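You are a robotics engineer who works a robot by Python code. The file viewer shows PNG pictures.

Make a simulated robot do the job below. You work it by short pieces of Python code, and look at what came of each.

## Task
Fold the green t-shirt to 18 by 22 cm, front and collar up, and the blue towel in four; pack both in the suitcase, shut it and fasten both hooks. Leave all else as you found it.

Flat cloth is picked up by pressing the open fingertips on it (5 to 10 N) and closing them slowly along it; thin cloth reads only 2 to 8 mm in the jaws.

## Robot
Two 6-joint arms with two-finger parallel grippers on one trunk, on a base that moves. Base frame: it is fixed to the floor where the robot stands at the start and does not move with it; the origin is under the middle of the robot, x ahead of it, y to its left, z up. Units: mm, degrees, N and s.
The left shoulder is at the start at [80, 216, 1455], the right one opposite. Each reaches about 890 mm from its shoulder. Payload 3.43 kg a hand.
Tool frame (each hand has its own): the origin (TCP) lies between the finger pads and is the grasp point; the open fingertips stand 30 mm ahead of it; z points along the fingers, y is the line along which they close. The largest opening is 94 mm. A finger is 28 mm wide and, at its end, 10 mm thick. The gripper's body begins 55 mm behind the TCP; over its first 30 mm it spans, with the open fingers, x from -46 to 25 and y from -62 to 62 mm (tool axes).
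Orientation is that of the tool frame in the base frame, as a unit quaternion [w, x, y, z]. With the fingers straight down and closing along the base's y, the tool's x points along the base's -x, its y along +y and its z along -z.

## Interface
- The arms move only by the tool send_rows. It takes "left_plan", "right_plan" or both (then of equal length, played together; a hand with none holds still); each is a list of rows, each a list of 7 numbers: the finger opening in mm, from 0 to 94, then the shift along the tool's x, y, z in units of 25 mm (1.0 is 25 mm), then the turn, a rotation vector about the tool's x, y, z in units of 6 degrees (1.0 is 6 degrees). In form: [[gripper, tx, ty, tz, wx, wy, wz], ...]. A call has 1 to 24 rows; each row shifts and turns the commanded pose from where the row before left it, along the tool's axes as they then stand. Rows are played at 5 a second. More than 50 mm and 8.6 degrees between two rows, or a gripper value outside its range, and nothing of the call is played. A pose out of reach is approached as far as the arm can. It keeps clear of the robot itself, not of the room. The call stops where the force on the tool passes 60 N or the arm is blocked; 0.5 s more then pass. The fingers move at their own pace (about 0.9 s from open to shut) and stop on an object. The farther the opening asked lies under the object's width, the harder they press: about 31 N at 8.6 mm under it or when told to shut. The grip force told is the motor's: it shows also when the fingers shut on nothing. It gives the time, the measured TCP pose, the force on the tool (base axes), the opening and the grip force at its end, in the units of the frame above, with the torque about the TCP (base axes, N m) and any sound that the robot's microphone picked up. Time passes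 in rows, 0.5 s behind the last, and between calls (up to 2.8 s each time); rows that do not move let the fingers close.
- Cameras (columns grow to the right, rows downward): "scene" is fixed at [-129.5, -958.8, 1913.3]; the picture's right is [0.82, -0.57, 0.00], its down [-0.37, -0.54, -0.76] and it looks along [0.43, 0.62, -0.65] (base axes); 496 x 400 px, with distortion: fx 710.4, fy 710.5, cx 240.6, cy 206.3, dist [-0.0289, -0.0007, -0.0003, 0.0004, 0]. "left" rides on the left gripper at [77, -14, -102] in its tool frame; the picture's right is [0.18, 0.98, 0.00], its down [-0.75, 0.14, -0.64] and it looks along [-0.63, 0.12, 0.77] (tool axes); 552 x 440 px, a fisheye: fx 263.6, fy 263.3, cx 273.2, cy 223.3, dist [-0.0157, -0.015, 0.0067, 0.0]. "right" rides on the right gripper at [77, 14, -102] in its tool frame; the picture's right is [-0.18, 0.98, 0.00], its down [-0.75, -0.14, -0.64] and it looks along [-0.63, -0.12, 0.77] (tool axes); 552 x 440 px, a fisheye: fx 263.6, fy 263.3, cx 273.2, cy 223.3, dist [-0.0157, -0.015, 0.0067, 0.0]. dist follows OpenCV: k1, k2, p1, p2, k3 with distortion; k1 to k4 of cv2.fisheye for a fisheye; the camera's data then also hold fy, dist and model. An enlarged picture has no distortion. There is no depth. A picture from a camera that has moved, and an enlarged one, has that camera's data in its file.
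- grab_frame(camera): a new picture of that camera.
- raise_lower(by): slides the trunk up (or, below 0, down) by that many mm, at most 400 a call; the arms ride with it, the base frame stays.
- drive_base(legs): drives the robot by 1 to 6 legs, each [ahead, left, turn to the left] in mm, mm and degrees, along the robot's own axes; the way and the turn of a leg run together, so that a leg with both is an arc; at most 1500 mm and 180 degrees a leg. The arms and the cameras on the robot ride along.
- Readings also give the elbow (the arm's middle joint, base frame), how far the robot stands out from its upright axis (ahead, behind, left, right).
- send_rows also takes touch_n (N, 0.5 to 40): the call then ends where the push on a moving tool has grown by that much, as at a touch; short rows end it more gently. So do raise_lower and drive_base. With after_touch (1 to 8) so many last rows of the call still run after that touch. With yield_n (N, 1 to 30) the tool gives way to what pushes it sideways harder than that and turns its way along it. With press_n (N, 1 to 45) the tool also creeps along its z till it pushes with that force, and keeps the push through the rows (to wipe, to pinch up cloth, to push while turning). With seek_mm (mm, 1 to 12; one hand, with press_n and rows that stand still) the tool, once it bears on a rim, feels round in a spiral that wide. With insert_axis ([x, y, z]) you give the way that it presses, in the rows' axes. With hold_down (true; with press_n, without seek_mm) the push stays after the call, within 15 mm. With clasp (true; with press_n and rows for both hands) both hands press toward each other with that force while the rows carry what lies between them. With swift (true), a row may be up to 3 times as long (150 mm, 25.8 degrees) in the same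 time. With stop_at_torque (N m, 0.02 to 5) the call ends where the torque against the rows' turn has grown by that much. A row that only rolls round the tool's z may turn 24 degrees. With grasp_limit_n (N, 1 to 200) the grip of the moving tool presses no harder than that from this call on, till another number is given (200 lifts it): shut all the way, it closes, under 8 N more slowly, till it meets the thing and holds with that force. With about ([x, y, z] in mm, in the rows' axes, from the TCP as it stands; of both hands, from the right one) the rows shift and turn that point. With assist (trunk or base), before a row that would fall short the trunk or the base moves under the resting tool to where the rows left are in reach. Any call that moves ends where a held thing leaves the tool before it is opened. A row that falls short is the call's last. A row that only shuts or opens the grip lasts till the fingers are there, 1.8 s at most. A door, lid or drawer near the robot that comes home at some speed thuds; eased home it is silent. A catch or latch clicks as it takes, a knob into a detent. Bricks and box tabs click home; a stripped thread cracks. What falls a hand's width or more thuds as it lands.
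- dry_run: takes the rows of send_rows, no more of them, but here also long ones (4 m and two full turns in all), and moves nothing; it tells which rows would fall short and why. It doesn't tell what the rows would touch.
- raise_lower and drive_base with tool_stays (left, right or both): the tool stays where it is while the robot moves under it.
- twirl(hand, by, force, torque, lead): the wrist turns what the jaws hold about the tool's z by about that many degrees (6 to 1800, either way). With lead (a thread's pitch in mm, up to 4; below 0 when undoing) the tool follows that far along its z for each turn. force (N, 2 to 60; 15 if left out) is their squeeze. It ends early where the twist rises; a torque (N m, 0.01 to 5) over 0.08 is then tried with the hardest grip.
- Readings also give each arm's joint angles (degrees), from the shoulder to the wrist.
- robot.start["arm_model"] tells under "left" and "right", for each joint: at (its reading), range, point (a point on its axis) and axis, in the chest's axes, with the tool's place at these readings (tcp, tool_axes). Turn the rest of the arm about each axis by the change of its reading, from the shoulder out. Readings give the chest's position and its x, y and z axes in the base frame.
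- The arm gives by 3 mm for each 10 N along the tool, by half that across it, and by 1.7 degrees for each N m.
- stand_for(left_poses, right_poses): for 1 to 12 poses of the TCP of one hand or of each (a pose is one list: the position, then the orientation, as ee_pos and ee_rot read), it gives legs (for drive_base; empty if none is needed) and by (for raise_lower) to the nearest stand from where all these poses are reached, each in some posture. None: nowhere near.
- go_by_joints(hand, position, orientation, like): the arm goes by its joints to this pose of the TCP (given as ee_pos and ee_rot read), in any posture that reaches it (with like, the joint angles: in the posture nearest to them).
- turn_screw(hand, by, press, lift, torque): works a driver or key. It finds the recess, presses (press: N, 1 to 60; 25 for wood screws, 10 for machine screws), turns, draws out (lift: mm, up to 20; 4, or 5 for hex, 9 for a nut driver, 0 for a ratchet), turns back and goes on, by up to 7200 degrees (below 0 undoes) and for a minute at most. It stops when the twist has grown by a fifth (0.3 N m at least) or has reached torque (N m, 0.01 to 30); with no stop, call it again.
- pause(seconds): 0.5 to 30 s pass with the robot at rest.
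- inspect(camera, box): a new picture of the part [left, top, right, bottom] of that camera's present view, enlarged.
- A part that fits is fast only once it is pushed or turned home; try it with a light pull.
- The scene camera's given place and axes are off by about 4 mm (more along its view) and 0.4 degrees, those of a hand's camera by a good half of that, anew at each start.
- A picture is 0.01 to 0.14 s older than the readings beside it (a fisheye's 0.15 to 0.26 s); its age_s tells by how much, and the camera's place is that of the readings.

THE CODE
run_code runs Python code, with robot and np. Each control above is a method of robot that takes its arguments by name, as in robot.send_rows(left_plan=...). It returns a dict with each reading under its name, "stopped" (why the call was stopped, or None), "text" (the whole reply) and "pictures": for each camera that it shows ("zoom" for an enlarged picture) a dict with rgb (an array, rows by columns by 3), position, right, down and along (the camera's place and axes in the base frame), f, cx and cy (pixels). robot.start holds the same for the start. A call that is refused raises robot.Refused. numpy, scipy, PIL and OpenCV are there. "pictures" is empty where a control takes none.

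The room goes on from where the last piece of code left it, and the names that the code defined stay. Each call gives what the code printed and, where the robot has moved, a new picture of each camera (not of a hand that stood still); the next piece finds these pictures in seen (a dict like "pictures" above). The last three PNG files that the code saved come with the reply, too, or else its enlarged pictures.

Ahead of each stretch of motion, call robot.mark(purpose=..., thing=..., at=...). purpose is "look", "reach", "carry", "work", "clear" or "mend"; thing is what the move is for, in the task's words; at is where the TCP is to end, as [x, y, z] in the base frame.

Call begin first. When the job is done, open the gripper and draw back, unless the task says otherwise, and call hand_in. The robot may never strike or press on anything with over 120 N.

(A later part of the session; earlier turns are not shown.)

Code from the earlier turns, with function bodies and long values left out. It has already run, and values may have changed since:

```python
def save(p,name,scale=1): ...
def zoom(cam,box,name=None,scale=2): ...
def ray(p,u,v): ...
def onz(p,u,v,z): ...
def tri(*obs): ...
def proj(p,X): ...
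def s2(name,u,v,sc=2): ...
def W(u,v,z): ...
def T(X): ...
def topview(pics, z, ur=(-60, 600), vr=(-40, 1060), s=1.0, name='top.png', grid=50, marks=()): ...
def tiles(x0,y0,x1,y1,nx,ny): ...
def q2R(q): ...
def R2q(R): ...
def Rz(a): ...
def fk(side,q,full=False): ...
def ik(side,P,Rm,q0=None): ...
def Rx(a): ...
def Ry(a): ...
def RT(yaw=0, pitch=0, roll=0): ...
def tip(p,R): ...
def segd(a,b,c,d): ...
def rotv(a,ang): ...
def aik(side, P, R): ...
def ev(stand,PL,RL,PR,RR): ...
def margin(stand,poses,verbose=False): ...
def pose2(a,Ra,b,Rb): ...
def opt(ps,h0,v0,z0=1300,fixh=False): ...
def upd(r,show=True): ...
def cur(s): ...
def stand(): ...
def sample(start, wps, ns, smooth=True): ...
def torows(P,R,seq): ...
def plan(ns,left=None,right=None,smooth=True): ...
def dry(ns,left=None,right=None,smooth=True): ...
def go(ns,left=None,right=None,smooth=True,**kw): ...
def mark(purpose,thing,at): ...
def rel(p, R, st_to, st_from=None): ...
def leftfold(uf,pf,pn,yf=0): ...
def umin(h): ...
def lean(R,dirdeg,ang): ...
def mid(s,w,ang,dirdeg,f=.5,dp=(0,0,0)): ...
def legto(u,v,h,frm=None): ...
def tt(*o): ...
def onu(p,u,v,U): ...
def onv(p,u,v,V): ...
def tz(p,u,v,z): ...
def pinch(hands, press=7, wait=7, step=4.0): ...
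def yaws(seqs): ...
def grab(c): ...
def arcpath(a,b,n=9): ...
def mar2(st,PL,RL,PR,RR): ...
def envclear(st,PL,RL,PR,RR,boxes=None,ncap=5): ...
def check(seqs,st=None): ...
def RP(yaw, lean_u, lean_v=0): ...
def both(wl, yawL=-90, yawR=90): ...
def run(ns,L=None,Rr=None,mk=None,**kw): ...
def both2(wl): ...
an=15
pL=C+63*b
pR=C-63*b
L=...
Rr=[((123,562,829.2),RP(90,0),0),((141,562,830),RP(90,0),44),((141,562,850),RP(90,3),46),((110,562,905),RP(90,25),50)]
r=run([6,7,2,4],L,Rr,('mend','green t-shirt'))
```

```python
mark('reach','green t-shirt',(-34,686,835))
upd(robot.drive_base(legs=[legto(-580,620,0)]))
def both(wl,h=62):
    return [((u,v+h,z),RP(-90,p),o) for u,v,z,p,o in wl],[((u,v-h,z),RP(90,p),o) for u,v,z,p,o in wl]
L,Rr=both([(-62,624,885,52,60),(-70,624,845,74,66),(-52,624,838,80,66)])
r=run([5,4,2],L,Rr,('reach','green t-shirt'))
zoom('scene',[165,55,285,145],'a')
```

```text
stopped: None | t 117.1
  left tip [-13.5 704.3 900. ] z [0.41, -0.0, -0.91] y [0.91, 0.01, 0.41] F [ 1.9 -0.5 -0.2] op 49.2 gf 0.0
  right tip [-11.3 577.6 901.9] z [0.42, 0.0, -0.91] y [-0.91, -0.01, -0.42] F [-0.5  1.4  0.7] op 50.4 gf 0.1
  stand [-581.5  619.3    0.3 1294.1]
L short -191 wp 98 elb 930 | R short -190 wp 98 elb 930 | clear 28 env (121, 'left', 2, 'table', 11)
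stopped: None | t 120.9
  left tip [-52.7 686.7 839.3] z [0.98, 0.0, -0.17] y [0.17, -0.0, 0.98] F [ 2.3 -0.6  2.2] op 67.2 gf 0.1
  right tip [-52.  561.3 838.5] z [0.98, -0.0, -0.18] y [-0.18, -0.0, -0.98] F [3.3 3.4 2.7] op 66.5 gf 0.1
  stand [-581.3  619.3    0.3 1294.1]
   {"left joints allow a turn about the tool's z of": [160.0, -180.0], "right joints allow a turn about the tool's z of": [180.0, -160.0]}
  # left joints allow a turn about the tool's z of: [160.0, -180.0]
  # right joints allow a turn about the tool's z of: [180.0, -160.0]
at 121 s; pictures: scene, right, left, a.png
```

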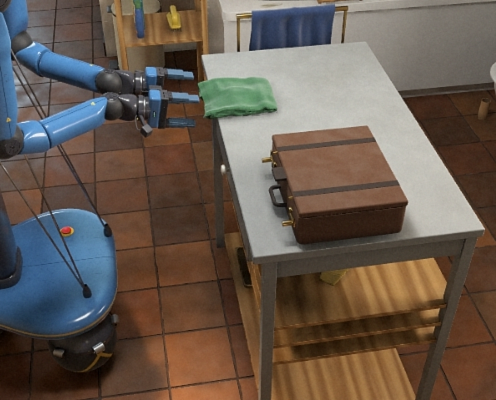

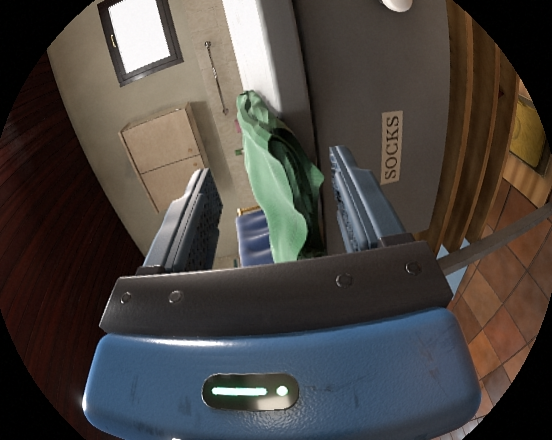

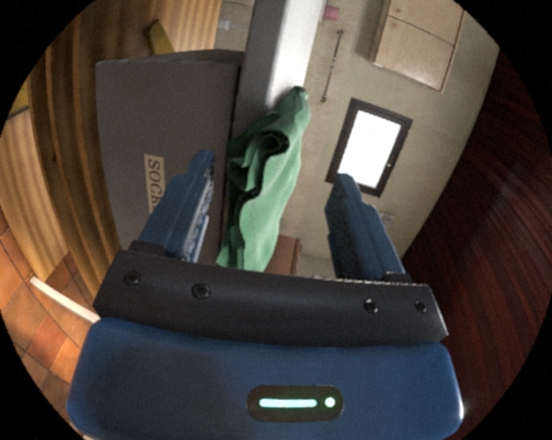

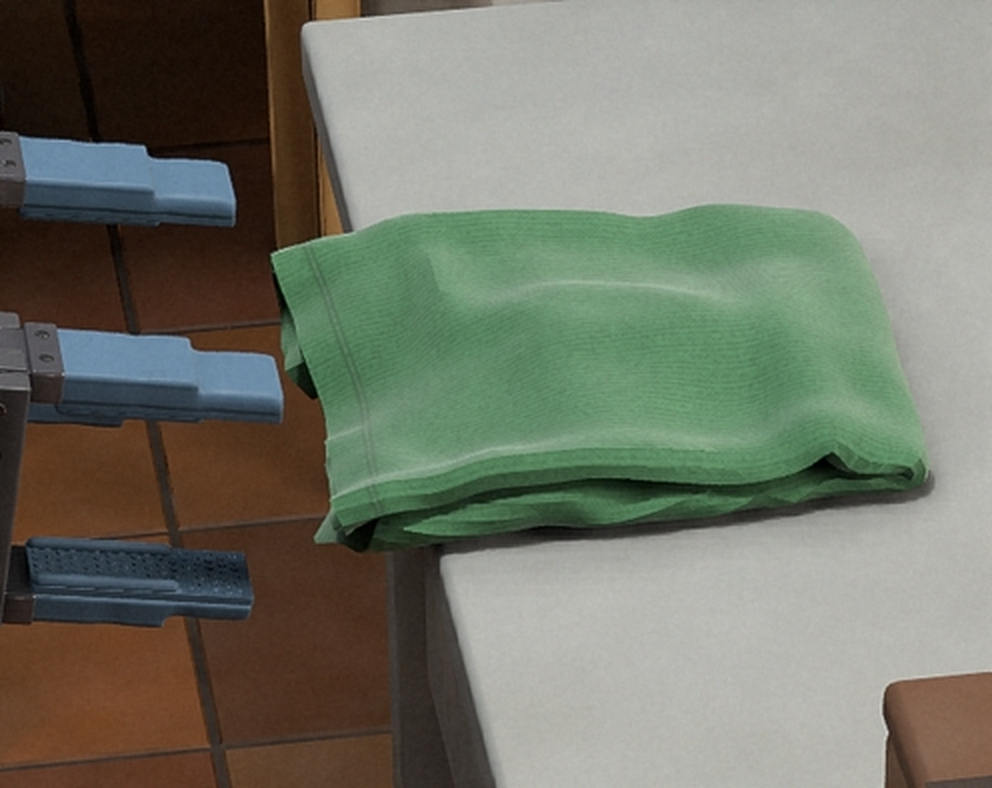

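```python
zoom('left',[190,70,350,280],'b');zoom('right',[205,70,365,280],'c')
gl=grab('left');gr=grab('right')
print(T(gl['position']),T(gr['position']))
print('R collar tip',tt((gr,323,180),s2('a',313,542)))
for U in (-30,-35,-40): print(U,onu(gr,323,180,U),onu(gl,231,152,U),onu(gl,218,262,U),onu(gr,326,255,U))
for z in (820,): print(tz(gr,275,100,z),tz(gl,275,80,z))
```

```text
[-185.8  762.9  848. ] [-185.1  485.4  847.3]
R collar tip (array([-39.7, 577.5, 804.2]), [0.0, 0.0])
-30 [-30.  583.7 801.4] [-30.  686.8 805.6] [-30.  574.8 802.5] [-30.  661.3 803.7]
-35 [-35.  580.5 802.8] [-35.  689.2 807. ] [-35.  580.8 804. ] [-35.  655.7 805.1]
-40 [-40.  577.3 804.3] [-40.  691.7 808.3] [-40.  586.8 805.4] [-40.  650.  806.5]
[  3.9 528.1 820. ] [ 10.4 734.1 820. ]
at 121 s; pictures: b.png, c.png
```

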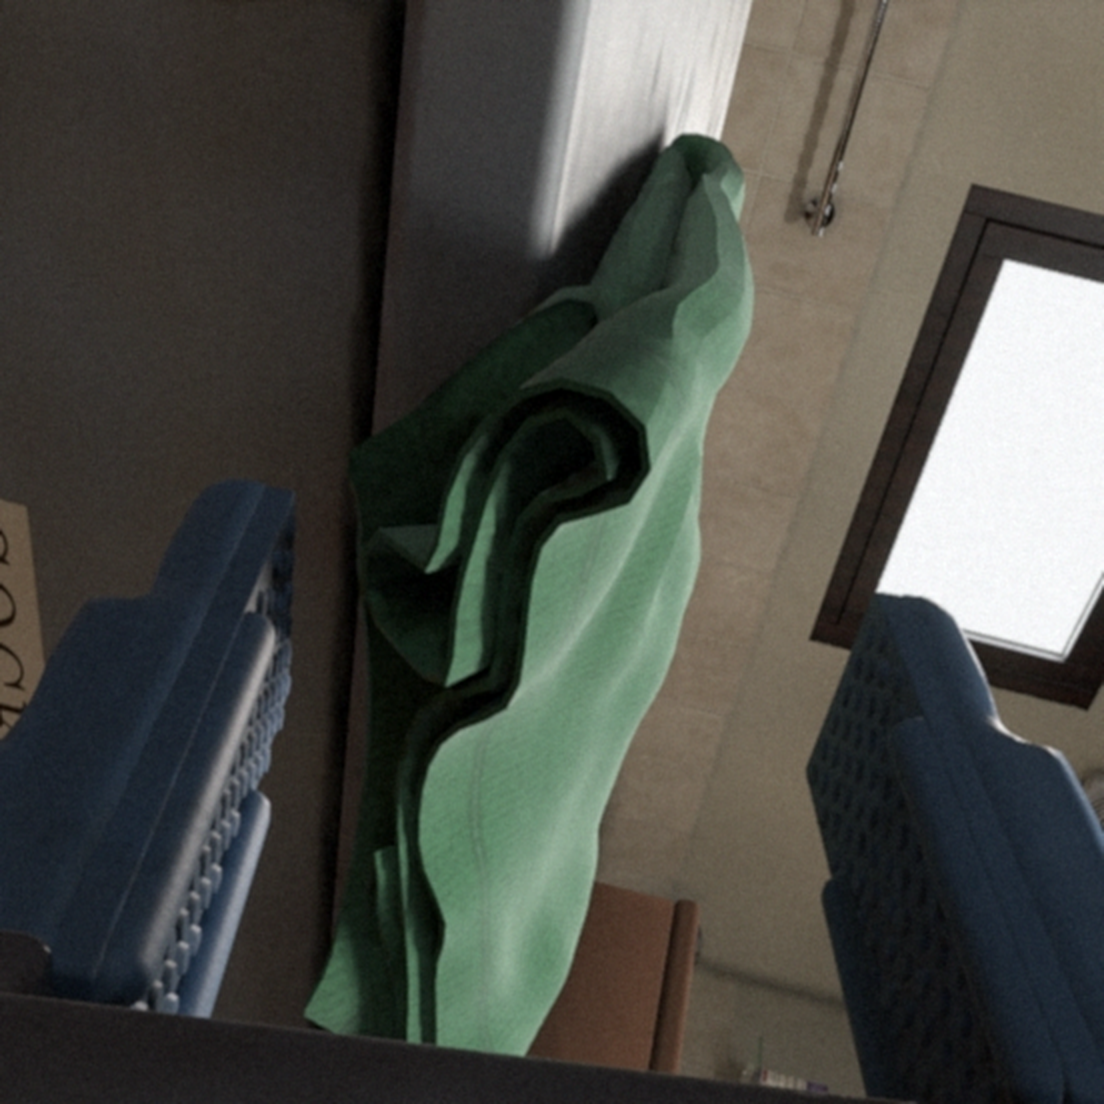

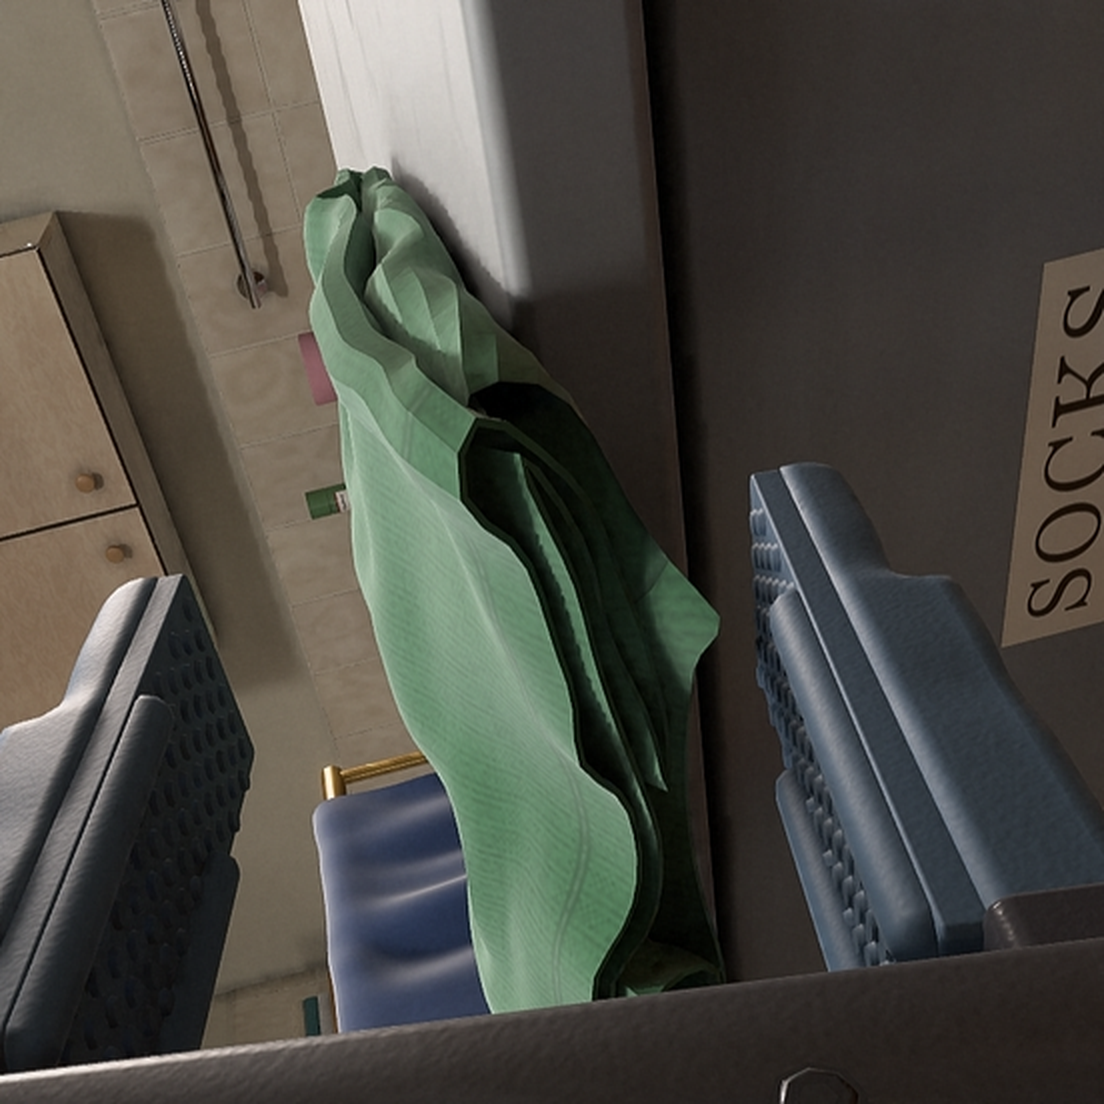

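```python
L,Rr=both([(-50,624,828,82,74),(-22,624,824,82,74),(-4,624,823,82,74),(-3,624,824,80,30),(-3,624,826,78,0),(-3,624,826,78,0)])
r=run([2,2,2,4,4,3],L,Rr,('reach','green t-shirt'))
zoom('scene',[165,55,285,145],'a');zoom('left',[190,70,350,280],'b');zoom('right',[205,70,365,280],'c');
```

```text
L short -150 wp 34 elb 930 | R short -149 wp 36 elb 930 | clear 28 env (70, 'left', 2, 'table', 8)
stopped: None | t 124.4
  left tip [ -3.2 685.6 826.3] z [0.98, 0.0, -0.21] y [0.21, -0.0, 0.98] F [2.6 0.2 0.1] op 7.2 gf 21.8
  right tip [ -3.3 562.2 826.8] z [0.98, 0.01, -0.2] y [-0.2, -0.0, -0.98] F [2.1 2.4 2.5] op 8.4 gf 6.7
  stand [-581.3  619.3    0.3 1294.1]
   {'left_mean force': [2.58, -1.25, 0.24], 'right_mean force': [2.82, 1.31, 2.43], "left joints allow a turn about the tool's z of": [160.0, -180.0], "right joints allow a turn about the tool's z of": [180.0, -160.0]}
  # left_mean force: [2.58, -1.25, 0.24]
  # right_mean force: [2.82, 1.31, 2.43]
  # left joints allow a turn about the tool's z of: [160.0, -180.0]
  # right joints allow a turn about the tool's z of: [180.0, -160.0]
at 124 s; pictures: scene, right, left, a.png, b.png, c.png
```

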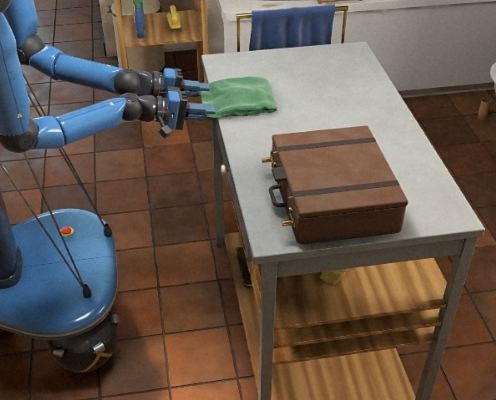

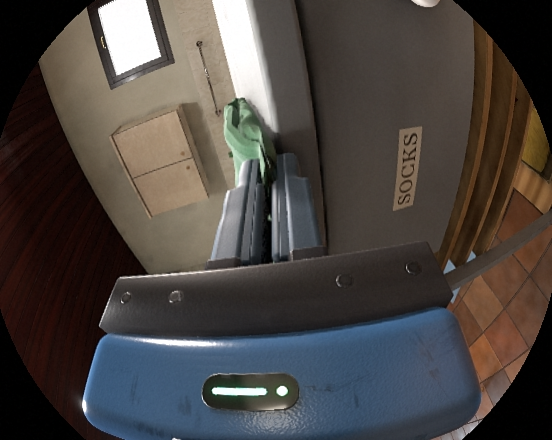

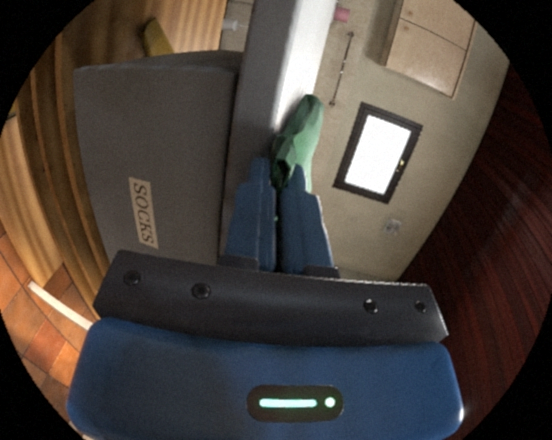

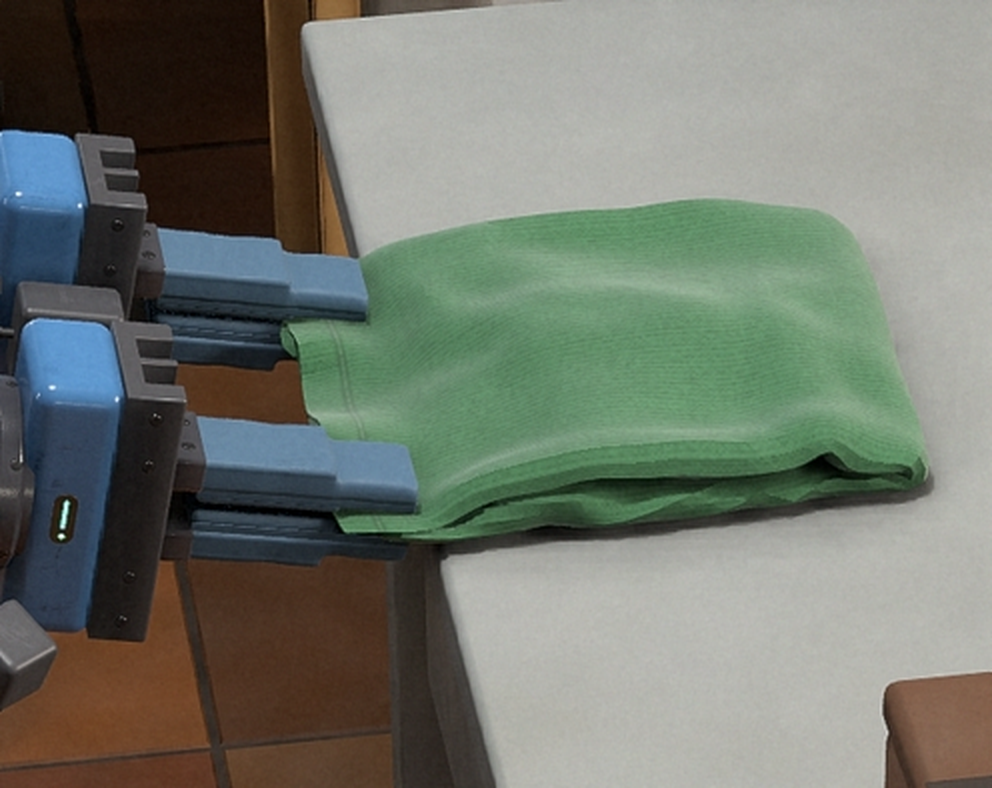

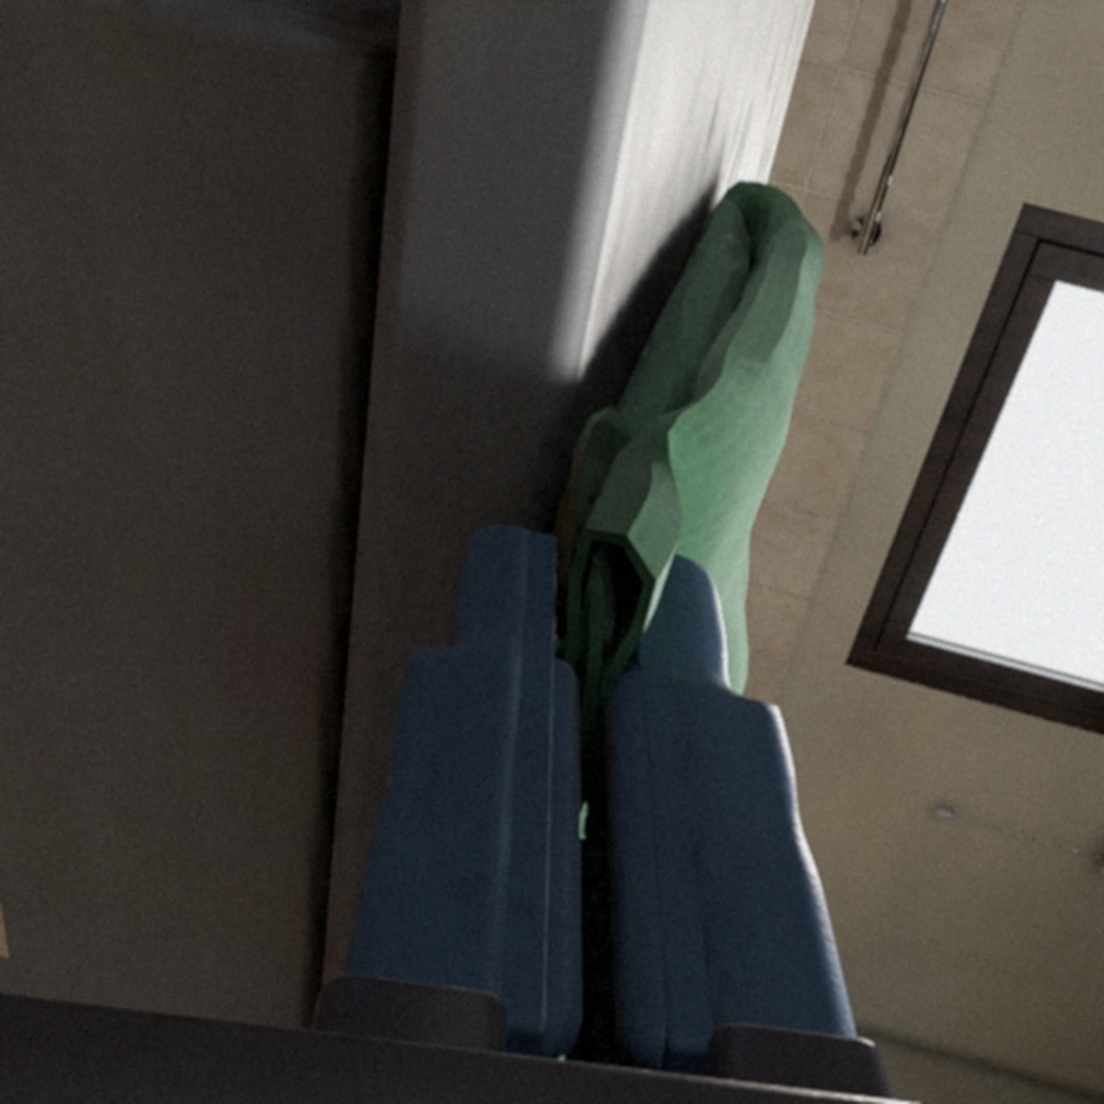

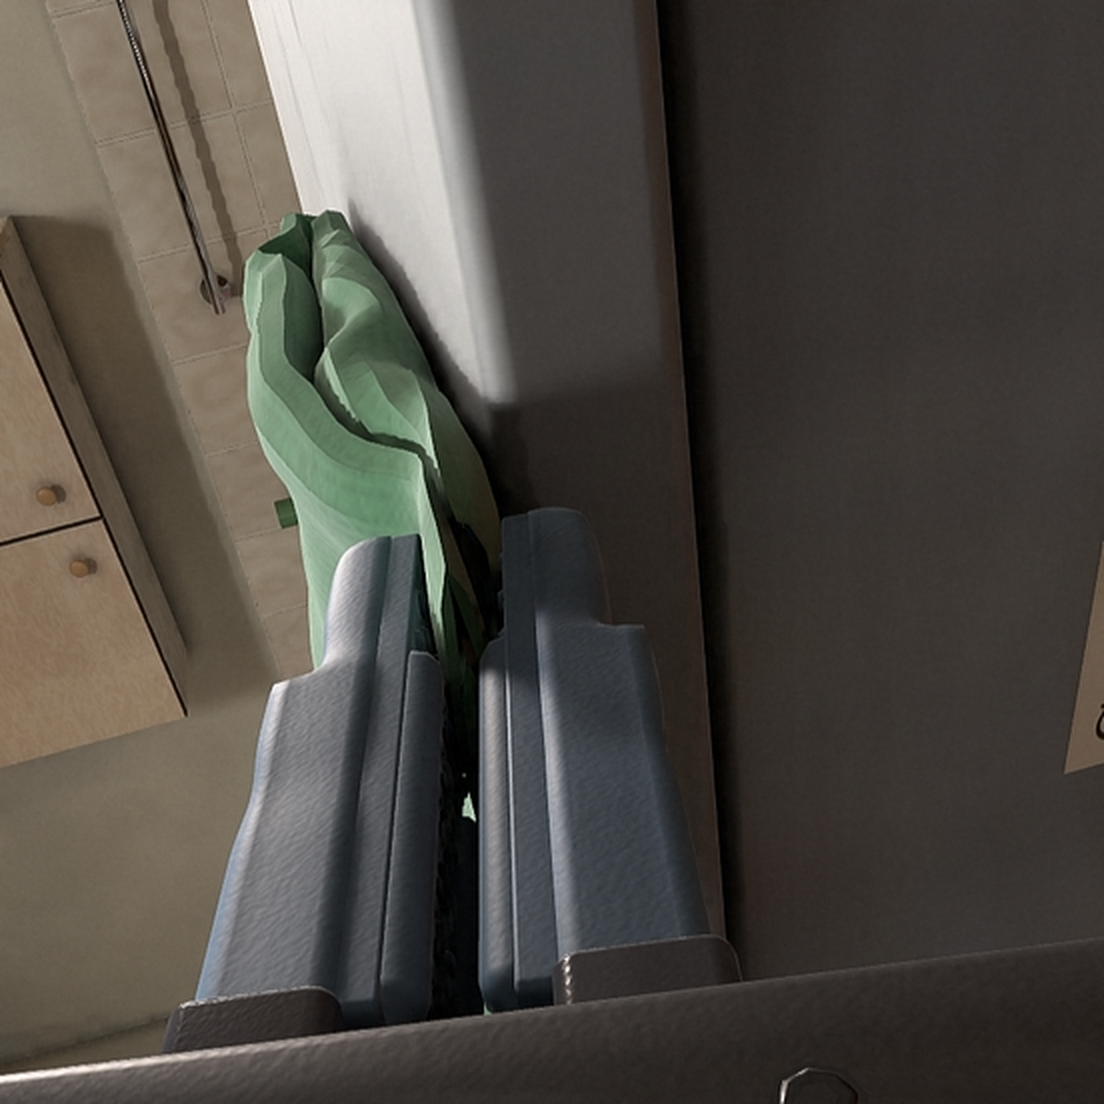

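```python
L,Rr=both([(-12,624,870,68,0),(-55,624,945,54,0),(-115,624,978,46,0)])
r=run([4,5,5],L,Rr,('work','green t-shirt'))
if r:
    upd(robot.drive_base(legs=[legto(-510,455,0)]))
    zoom('scene',[150,20,330,180],'a')
```

```text
L short -178 wp 97 elb 930 | R short -177 wp 97 elb 930 | clear 28 env (75, 'left', 2, 'table', 1)
stopped: None | t 127.7
  left tip [-115.1  686.7  977.9] z [0.72, -0.0, -0.7] y [0.7, -0.0, 0.72] F [ 4.3 -0.4 -1. ] op 7.0 gf 21.5
  right tip [-115.   562.5  977.6] z [0.72, -0.0, -0.7] y [-0.7, 0.0, -0.72] F [0.7 2.8 0.6] op 7.9 gf 5.6
  stand [-581.3  619.3    0.3 1294.1]
   {"left joints allow a turn about the tool's z of": [100.0, -240.0], "right joints allow a turn about the tool's z of": [230.0, -100.0]}
  # left joints allow a turn about the tool's z of: [100.0, -240.0]
  # right joints allow a turn about the tool's z of: [230.0, -100.0]
stopped: None | t 129.8
  left tip [-44.5 521.5 977.6] z [0.72, -0.01, -0.7] y [0.7, -0.01, 0.72] F [ 1.7  0.  -2.5] op 7.2 gf 21.5
  right tip [-45.8 397.2 977.4] z [0.72, -0.0, -0.7] y [-0.7, 0.01, -0.72] F [2.1 3.  2.5] op 7.9 gf 5.8
  stand [-515.3  456.4   -0.3 1294.1]
at 130 s; pictures: scene, right, left, a.png
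```

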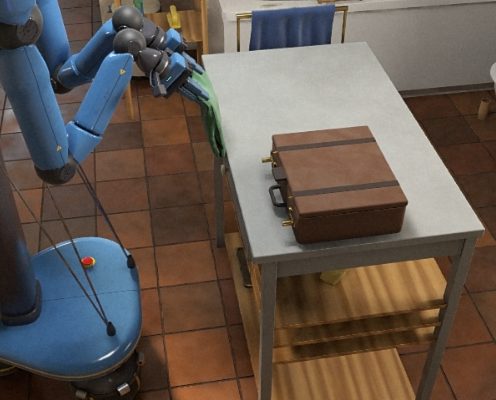

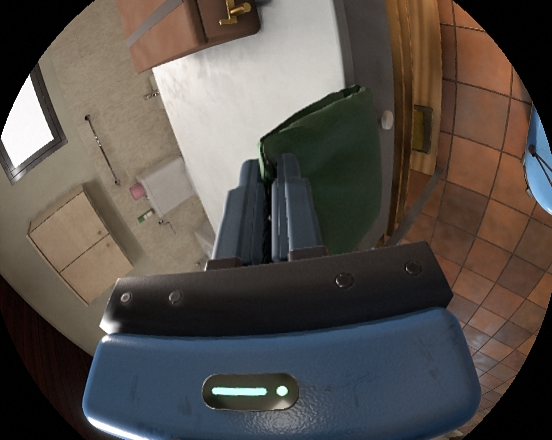

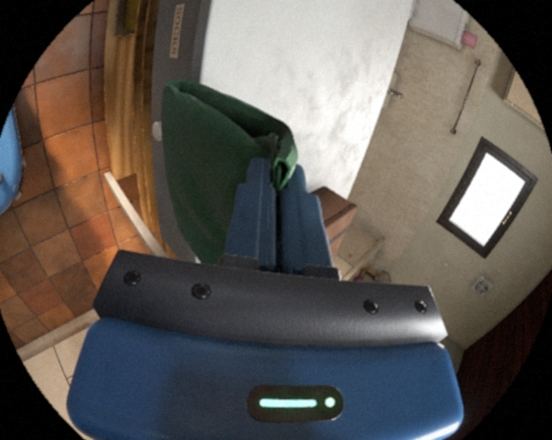

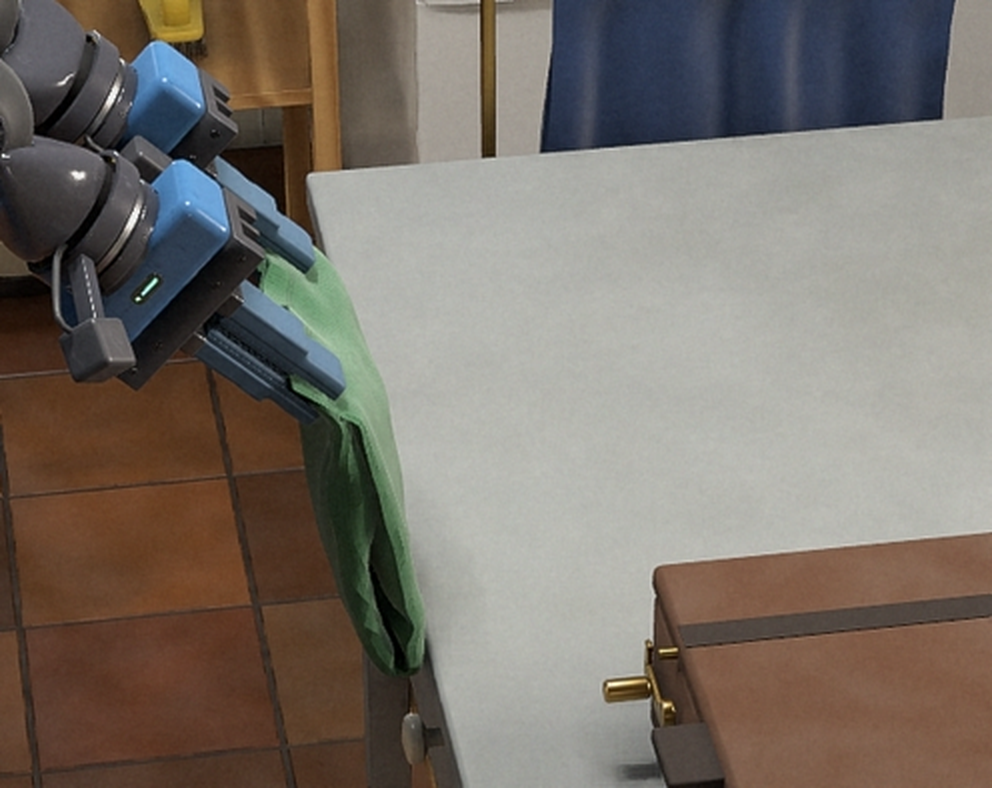

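```python
L,Rr=both([(12,463,960,37,0),(85,466,917,21,0),(132,468,866,6,0),(146,468,840,-6,0)])
r=run([4,5,4,3],L,Rr,('work','green t-shirt'))
zoom('scene',[190,70,310,190],'a')
topview([grab('right')],835,ur=(-100,250),vr=(300,650),s=2.6,name='top.png',grid=25)
topview([grab('left')],835,ur=(-100,250),vr=(300,650),s=2.6,name='top2.png',grid=25);
```

```text
L short -25 wp 106 elb 932 | R short -17 wp 106 elb 933 | clear 28 env (29, 'right', 4, 'case', 16)
stopped: None | t 135.9
  left tip [145.9 530.  839.9] z [-0.1, 0.0, -0.99] y [0.99, 0.0, -0.1] F [ 0.9  1.7 -0.1] op 7.0 gf 21.5
  right tip [146.3 406.6 840. ] z [-0.11, -0.0, -0.99] y [-0.99, 0.0, 0.11] F [-0.7  2.1  2. ] op 7.7 gf 5.5
  stand [-515.4  456.7   -0.3 1294.1]
   {"left joints allow a turn about the tool's z of": [90.0, -240.0], "right joints allow a turn about the tool's z of": [240.0, -90.0]}
  # left joints allow a turn about the tool's z of: [90.0, -240.0]
  # right joints allow a turn about the tool's z of: [240.0, -90.0]
at 137 s; pictures: scene, right, left, a.png, top.png, top2.png
```

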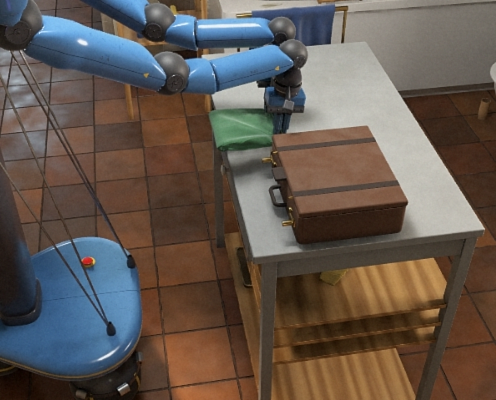

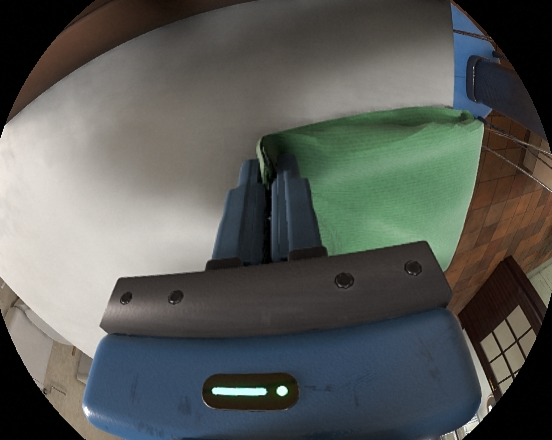

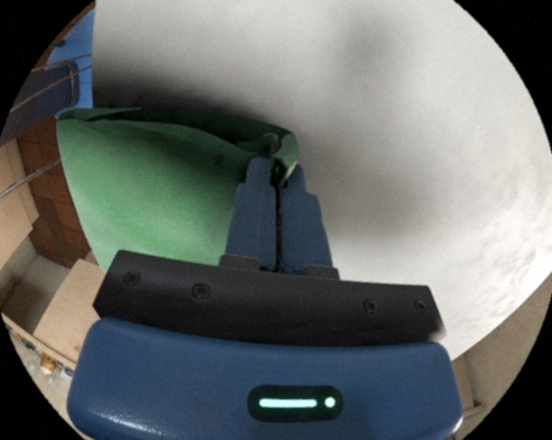

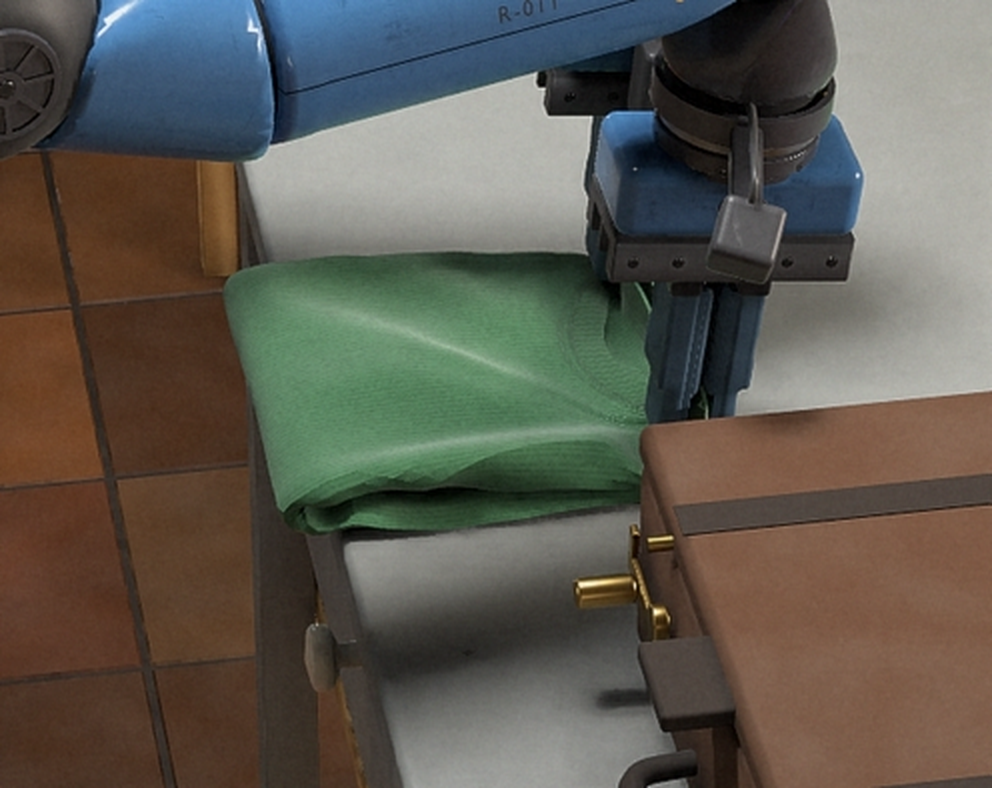

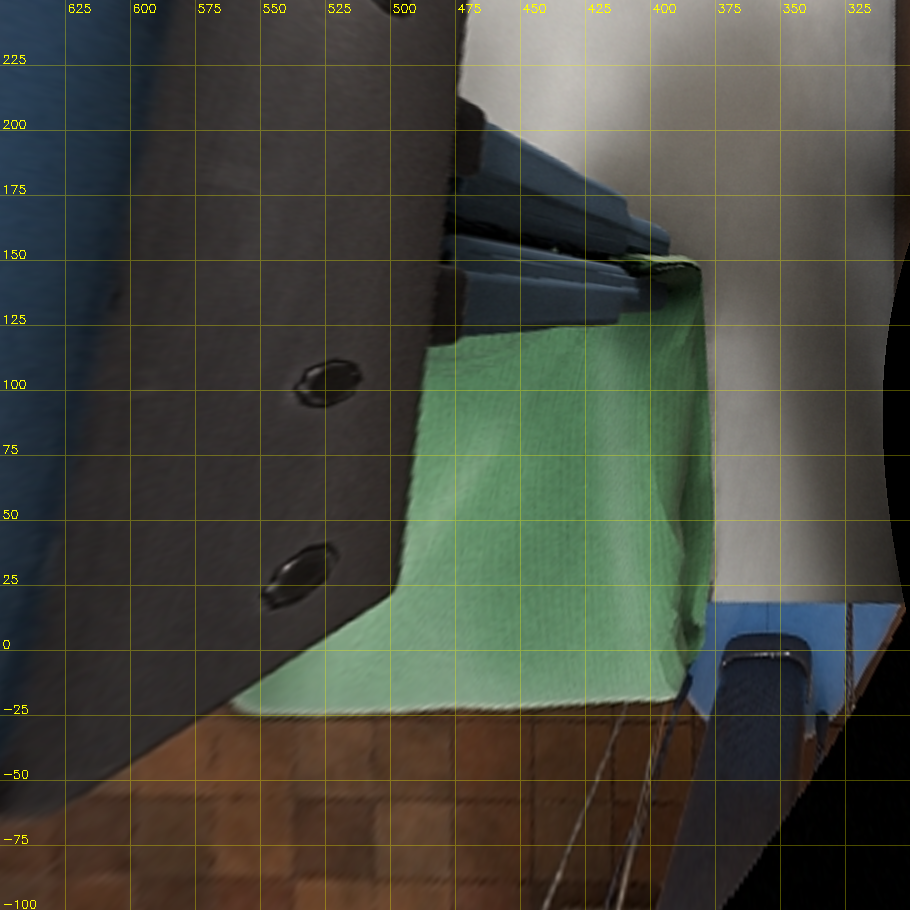

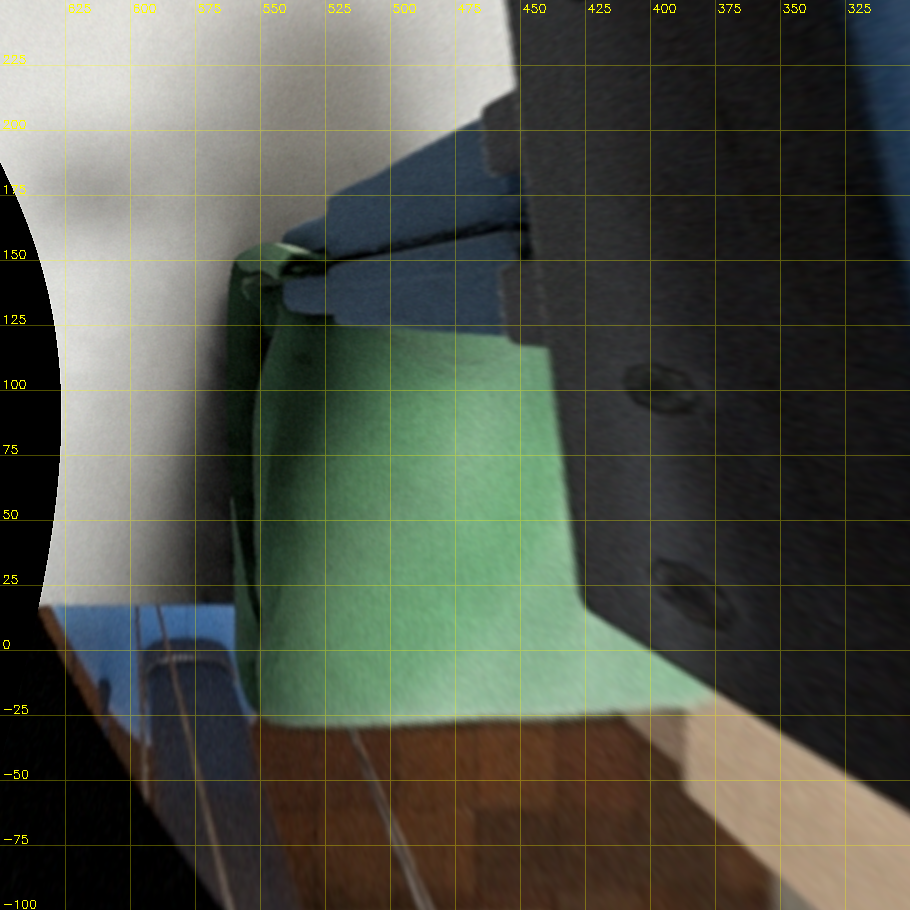

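```python
L,Rr=both([(134,468,839,-8,0),(145,468,840,-6,28),(157,468,842,-4,52),(158,468,843,-4,52),(182,468,853,3,52),(195,470,885,12,52),(170,490,960,26,52)])
r=run([2,3,3,2,3,2,4],L,Rr,('clear','green t-shirt'))
zoom('scene',[190,70,310,190],'a')
topview([grab('right')],838,ur=(-100,250),vr=(300,650),s=2.6,name='top.png',grid=25)
topview([grab('left')],838,ur=(-100,250),vr=(300,650),s=2.6,name='top2.png',grid=25);
```

```text
L short -22 wp 102 elb 1016 | R short -15 wp 100 elb 1030 | clear 27 env (28, 'right', 4, 'case', 1)
stopped: None | t 142.2
  left tip [169.8 552.5 960.8] z [0.44, -0.0, -0.9] y [0.9, 0.0, 0.44] F [ 2.6  0.9 -3.5] op 51.6 gf 0.1
  right tip [168.7 427.9 961.2] z [0.44, 0.0, -0.9] y [-0.9, 0.0, -0.44] F [1.3 2.2 2.5] op 51.8 gf 0.2
  stand [-515.4  456.7   -0.3 1294.1]
   {"left joints allow a turn about the tool's z of": [90.0, -250.0], "right joints allow a turn about the tool's z of": [240.0, -100.0]}
  # left joints allow a turn about the tool's z of: [90.0, -250.0]
  # right joints allow a turn about the tool's z of: [240.0, -100.0]
at 142 s; pictures: scene, right, left, a.png, top.png, top2.png
```

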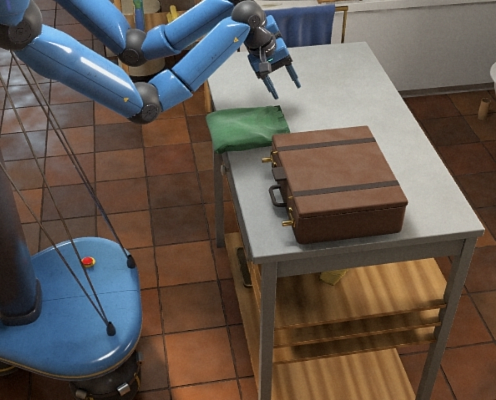

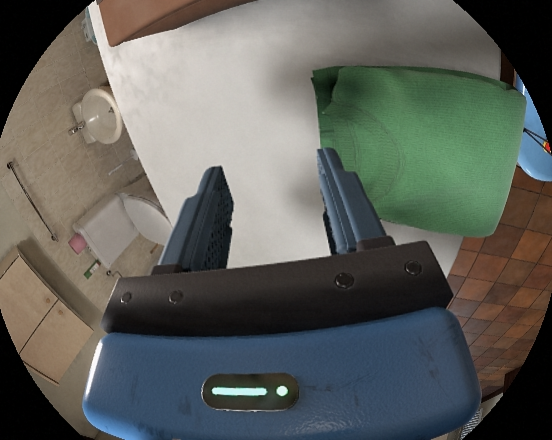

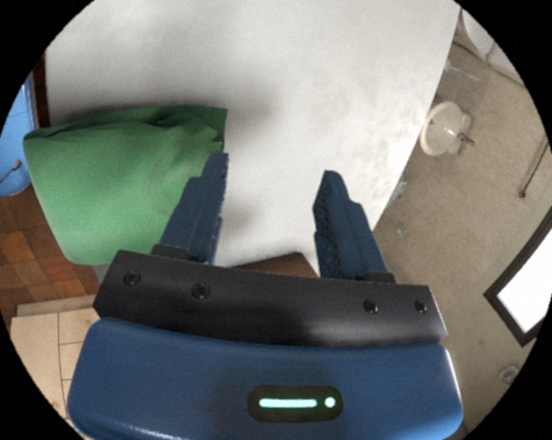

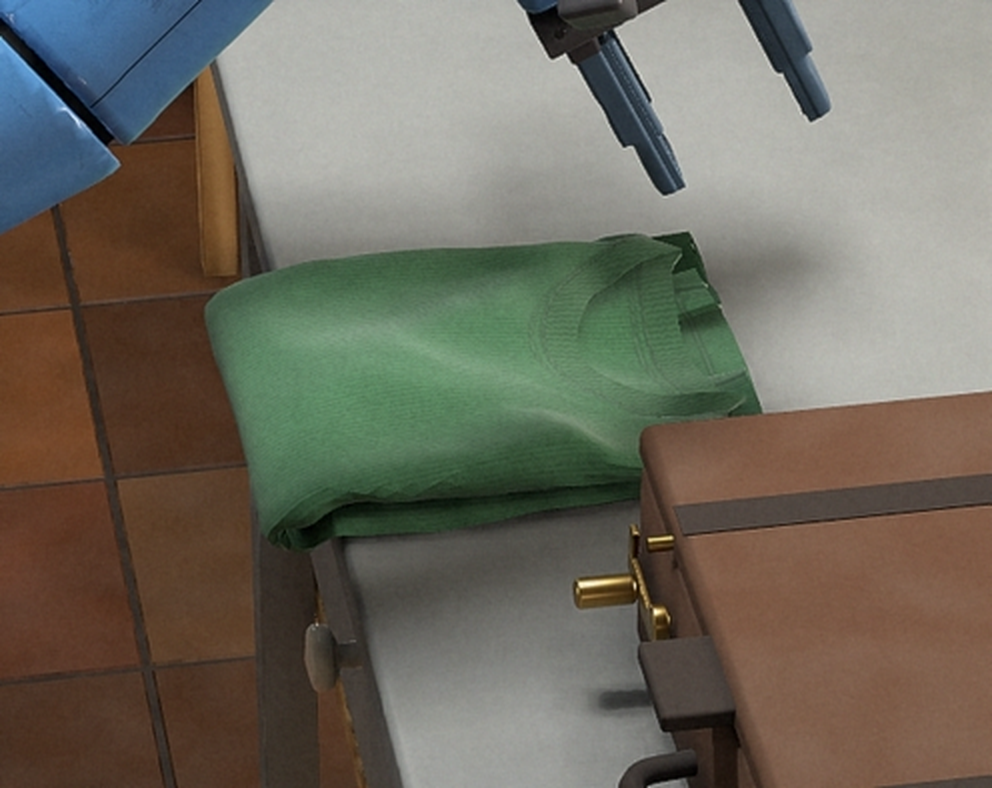

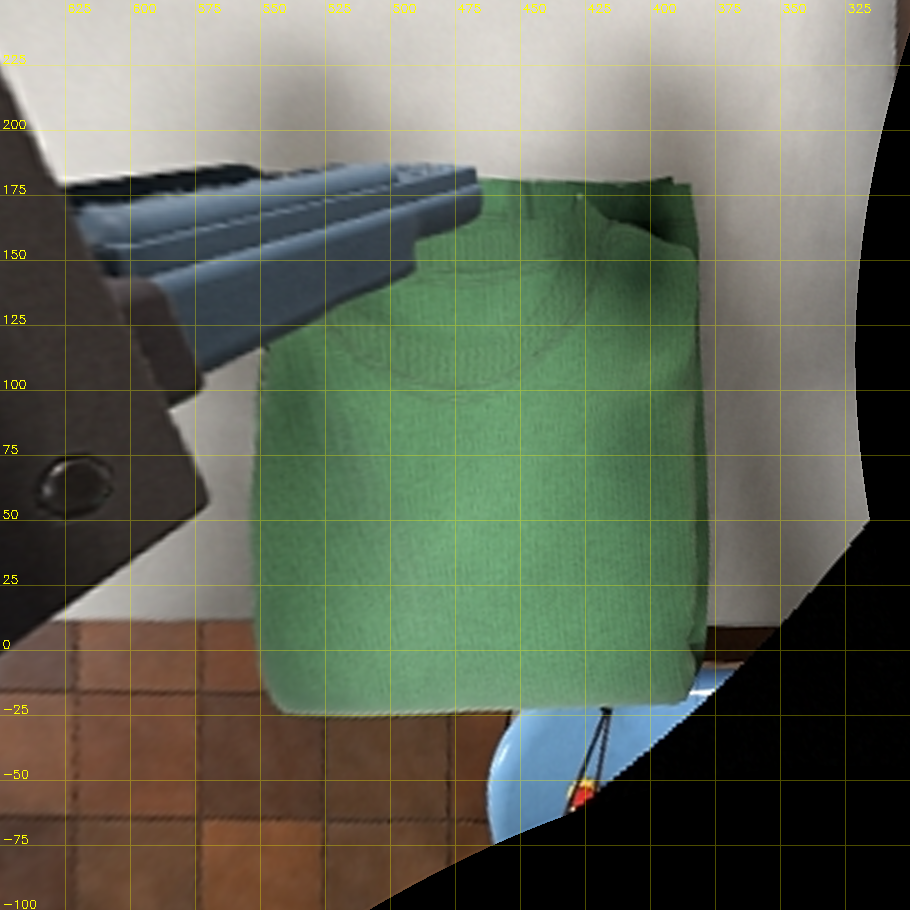

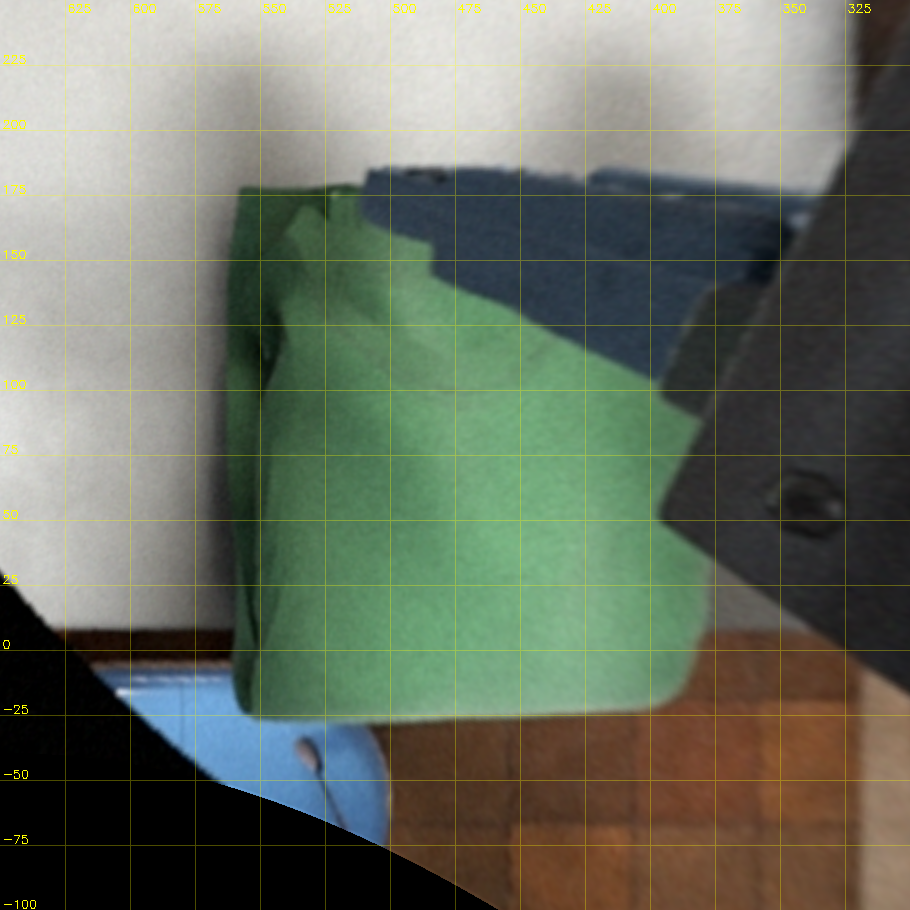

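```python
zoom('scene',[255,140,325,245],'a');zoom('scene',[350,115,420,245],'b')
Rr=[((60,290,975),RP(90,50),40),((-55,156,935),RP(90,72),30)]
r=run([7,6],None,Rr,('reach','suitcase'))
if r:
    upd(robot.drive_base(legs=[legto(-428,450,0)]))
    zoom('right',[150,0,400,270],'c')
```

```text
L short -154 wp 100 elb 1017 | R short -165 wp 98 elb 930 | clear 49 env (89, 'right', 3, 'case', 5)
NOT RUN: right hand would fall short: row 13 (row 13: the arm would meet the robot's body; short by 30.0 mm and 3.0 degrees; no clear posture reaches the last pose from here; it does with the base -71.0 mm ahead and 71.0 to the left; it does with the tool turned by [-4.0, 2.0, -14.0] degrees about the base axes; with assist the robot looks for a place from which the rows are in reach)
at 142 s; pictures: scene, a.png, b.png
```

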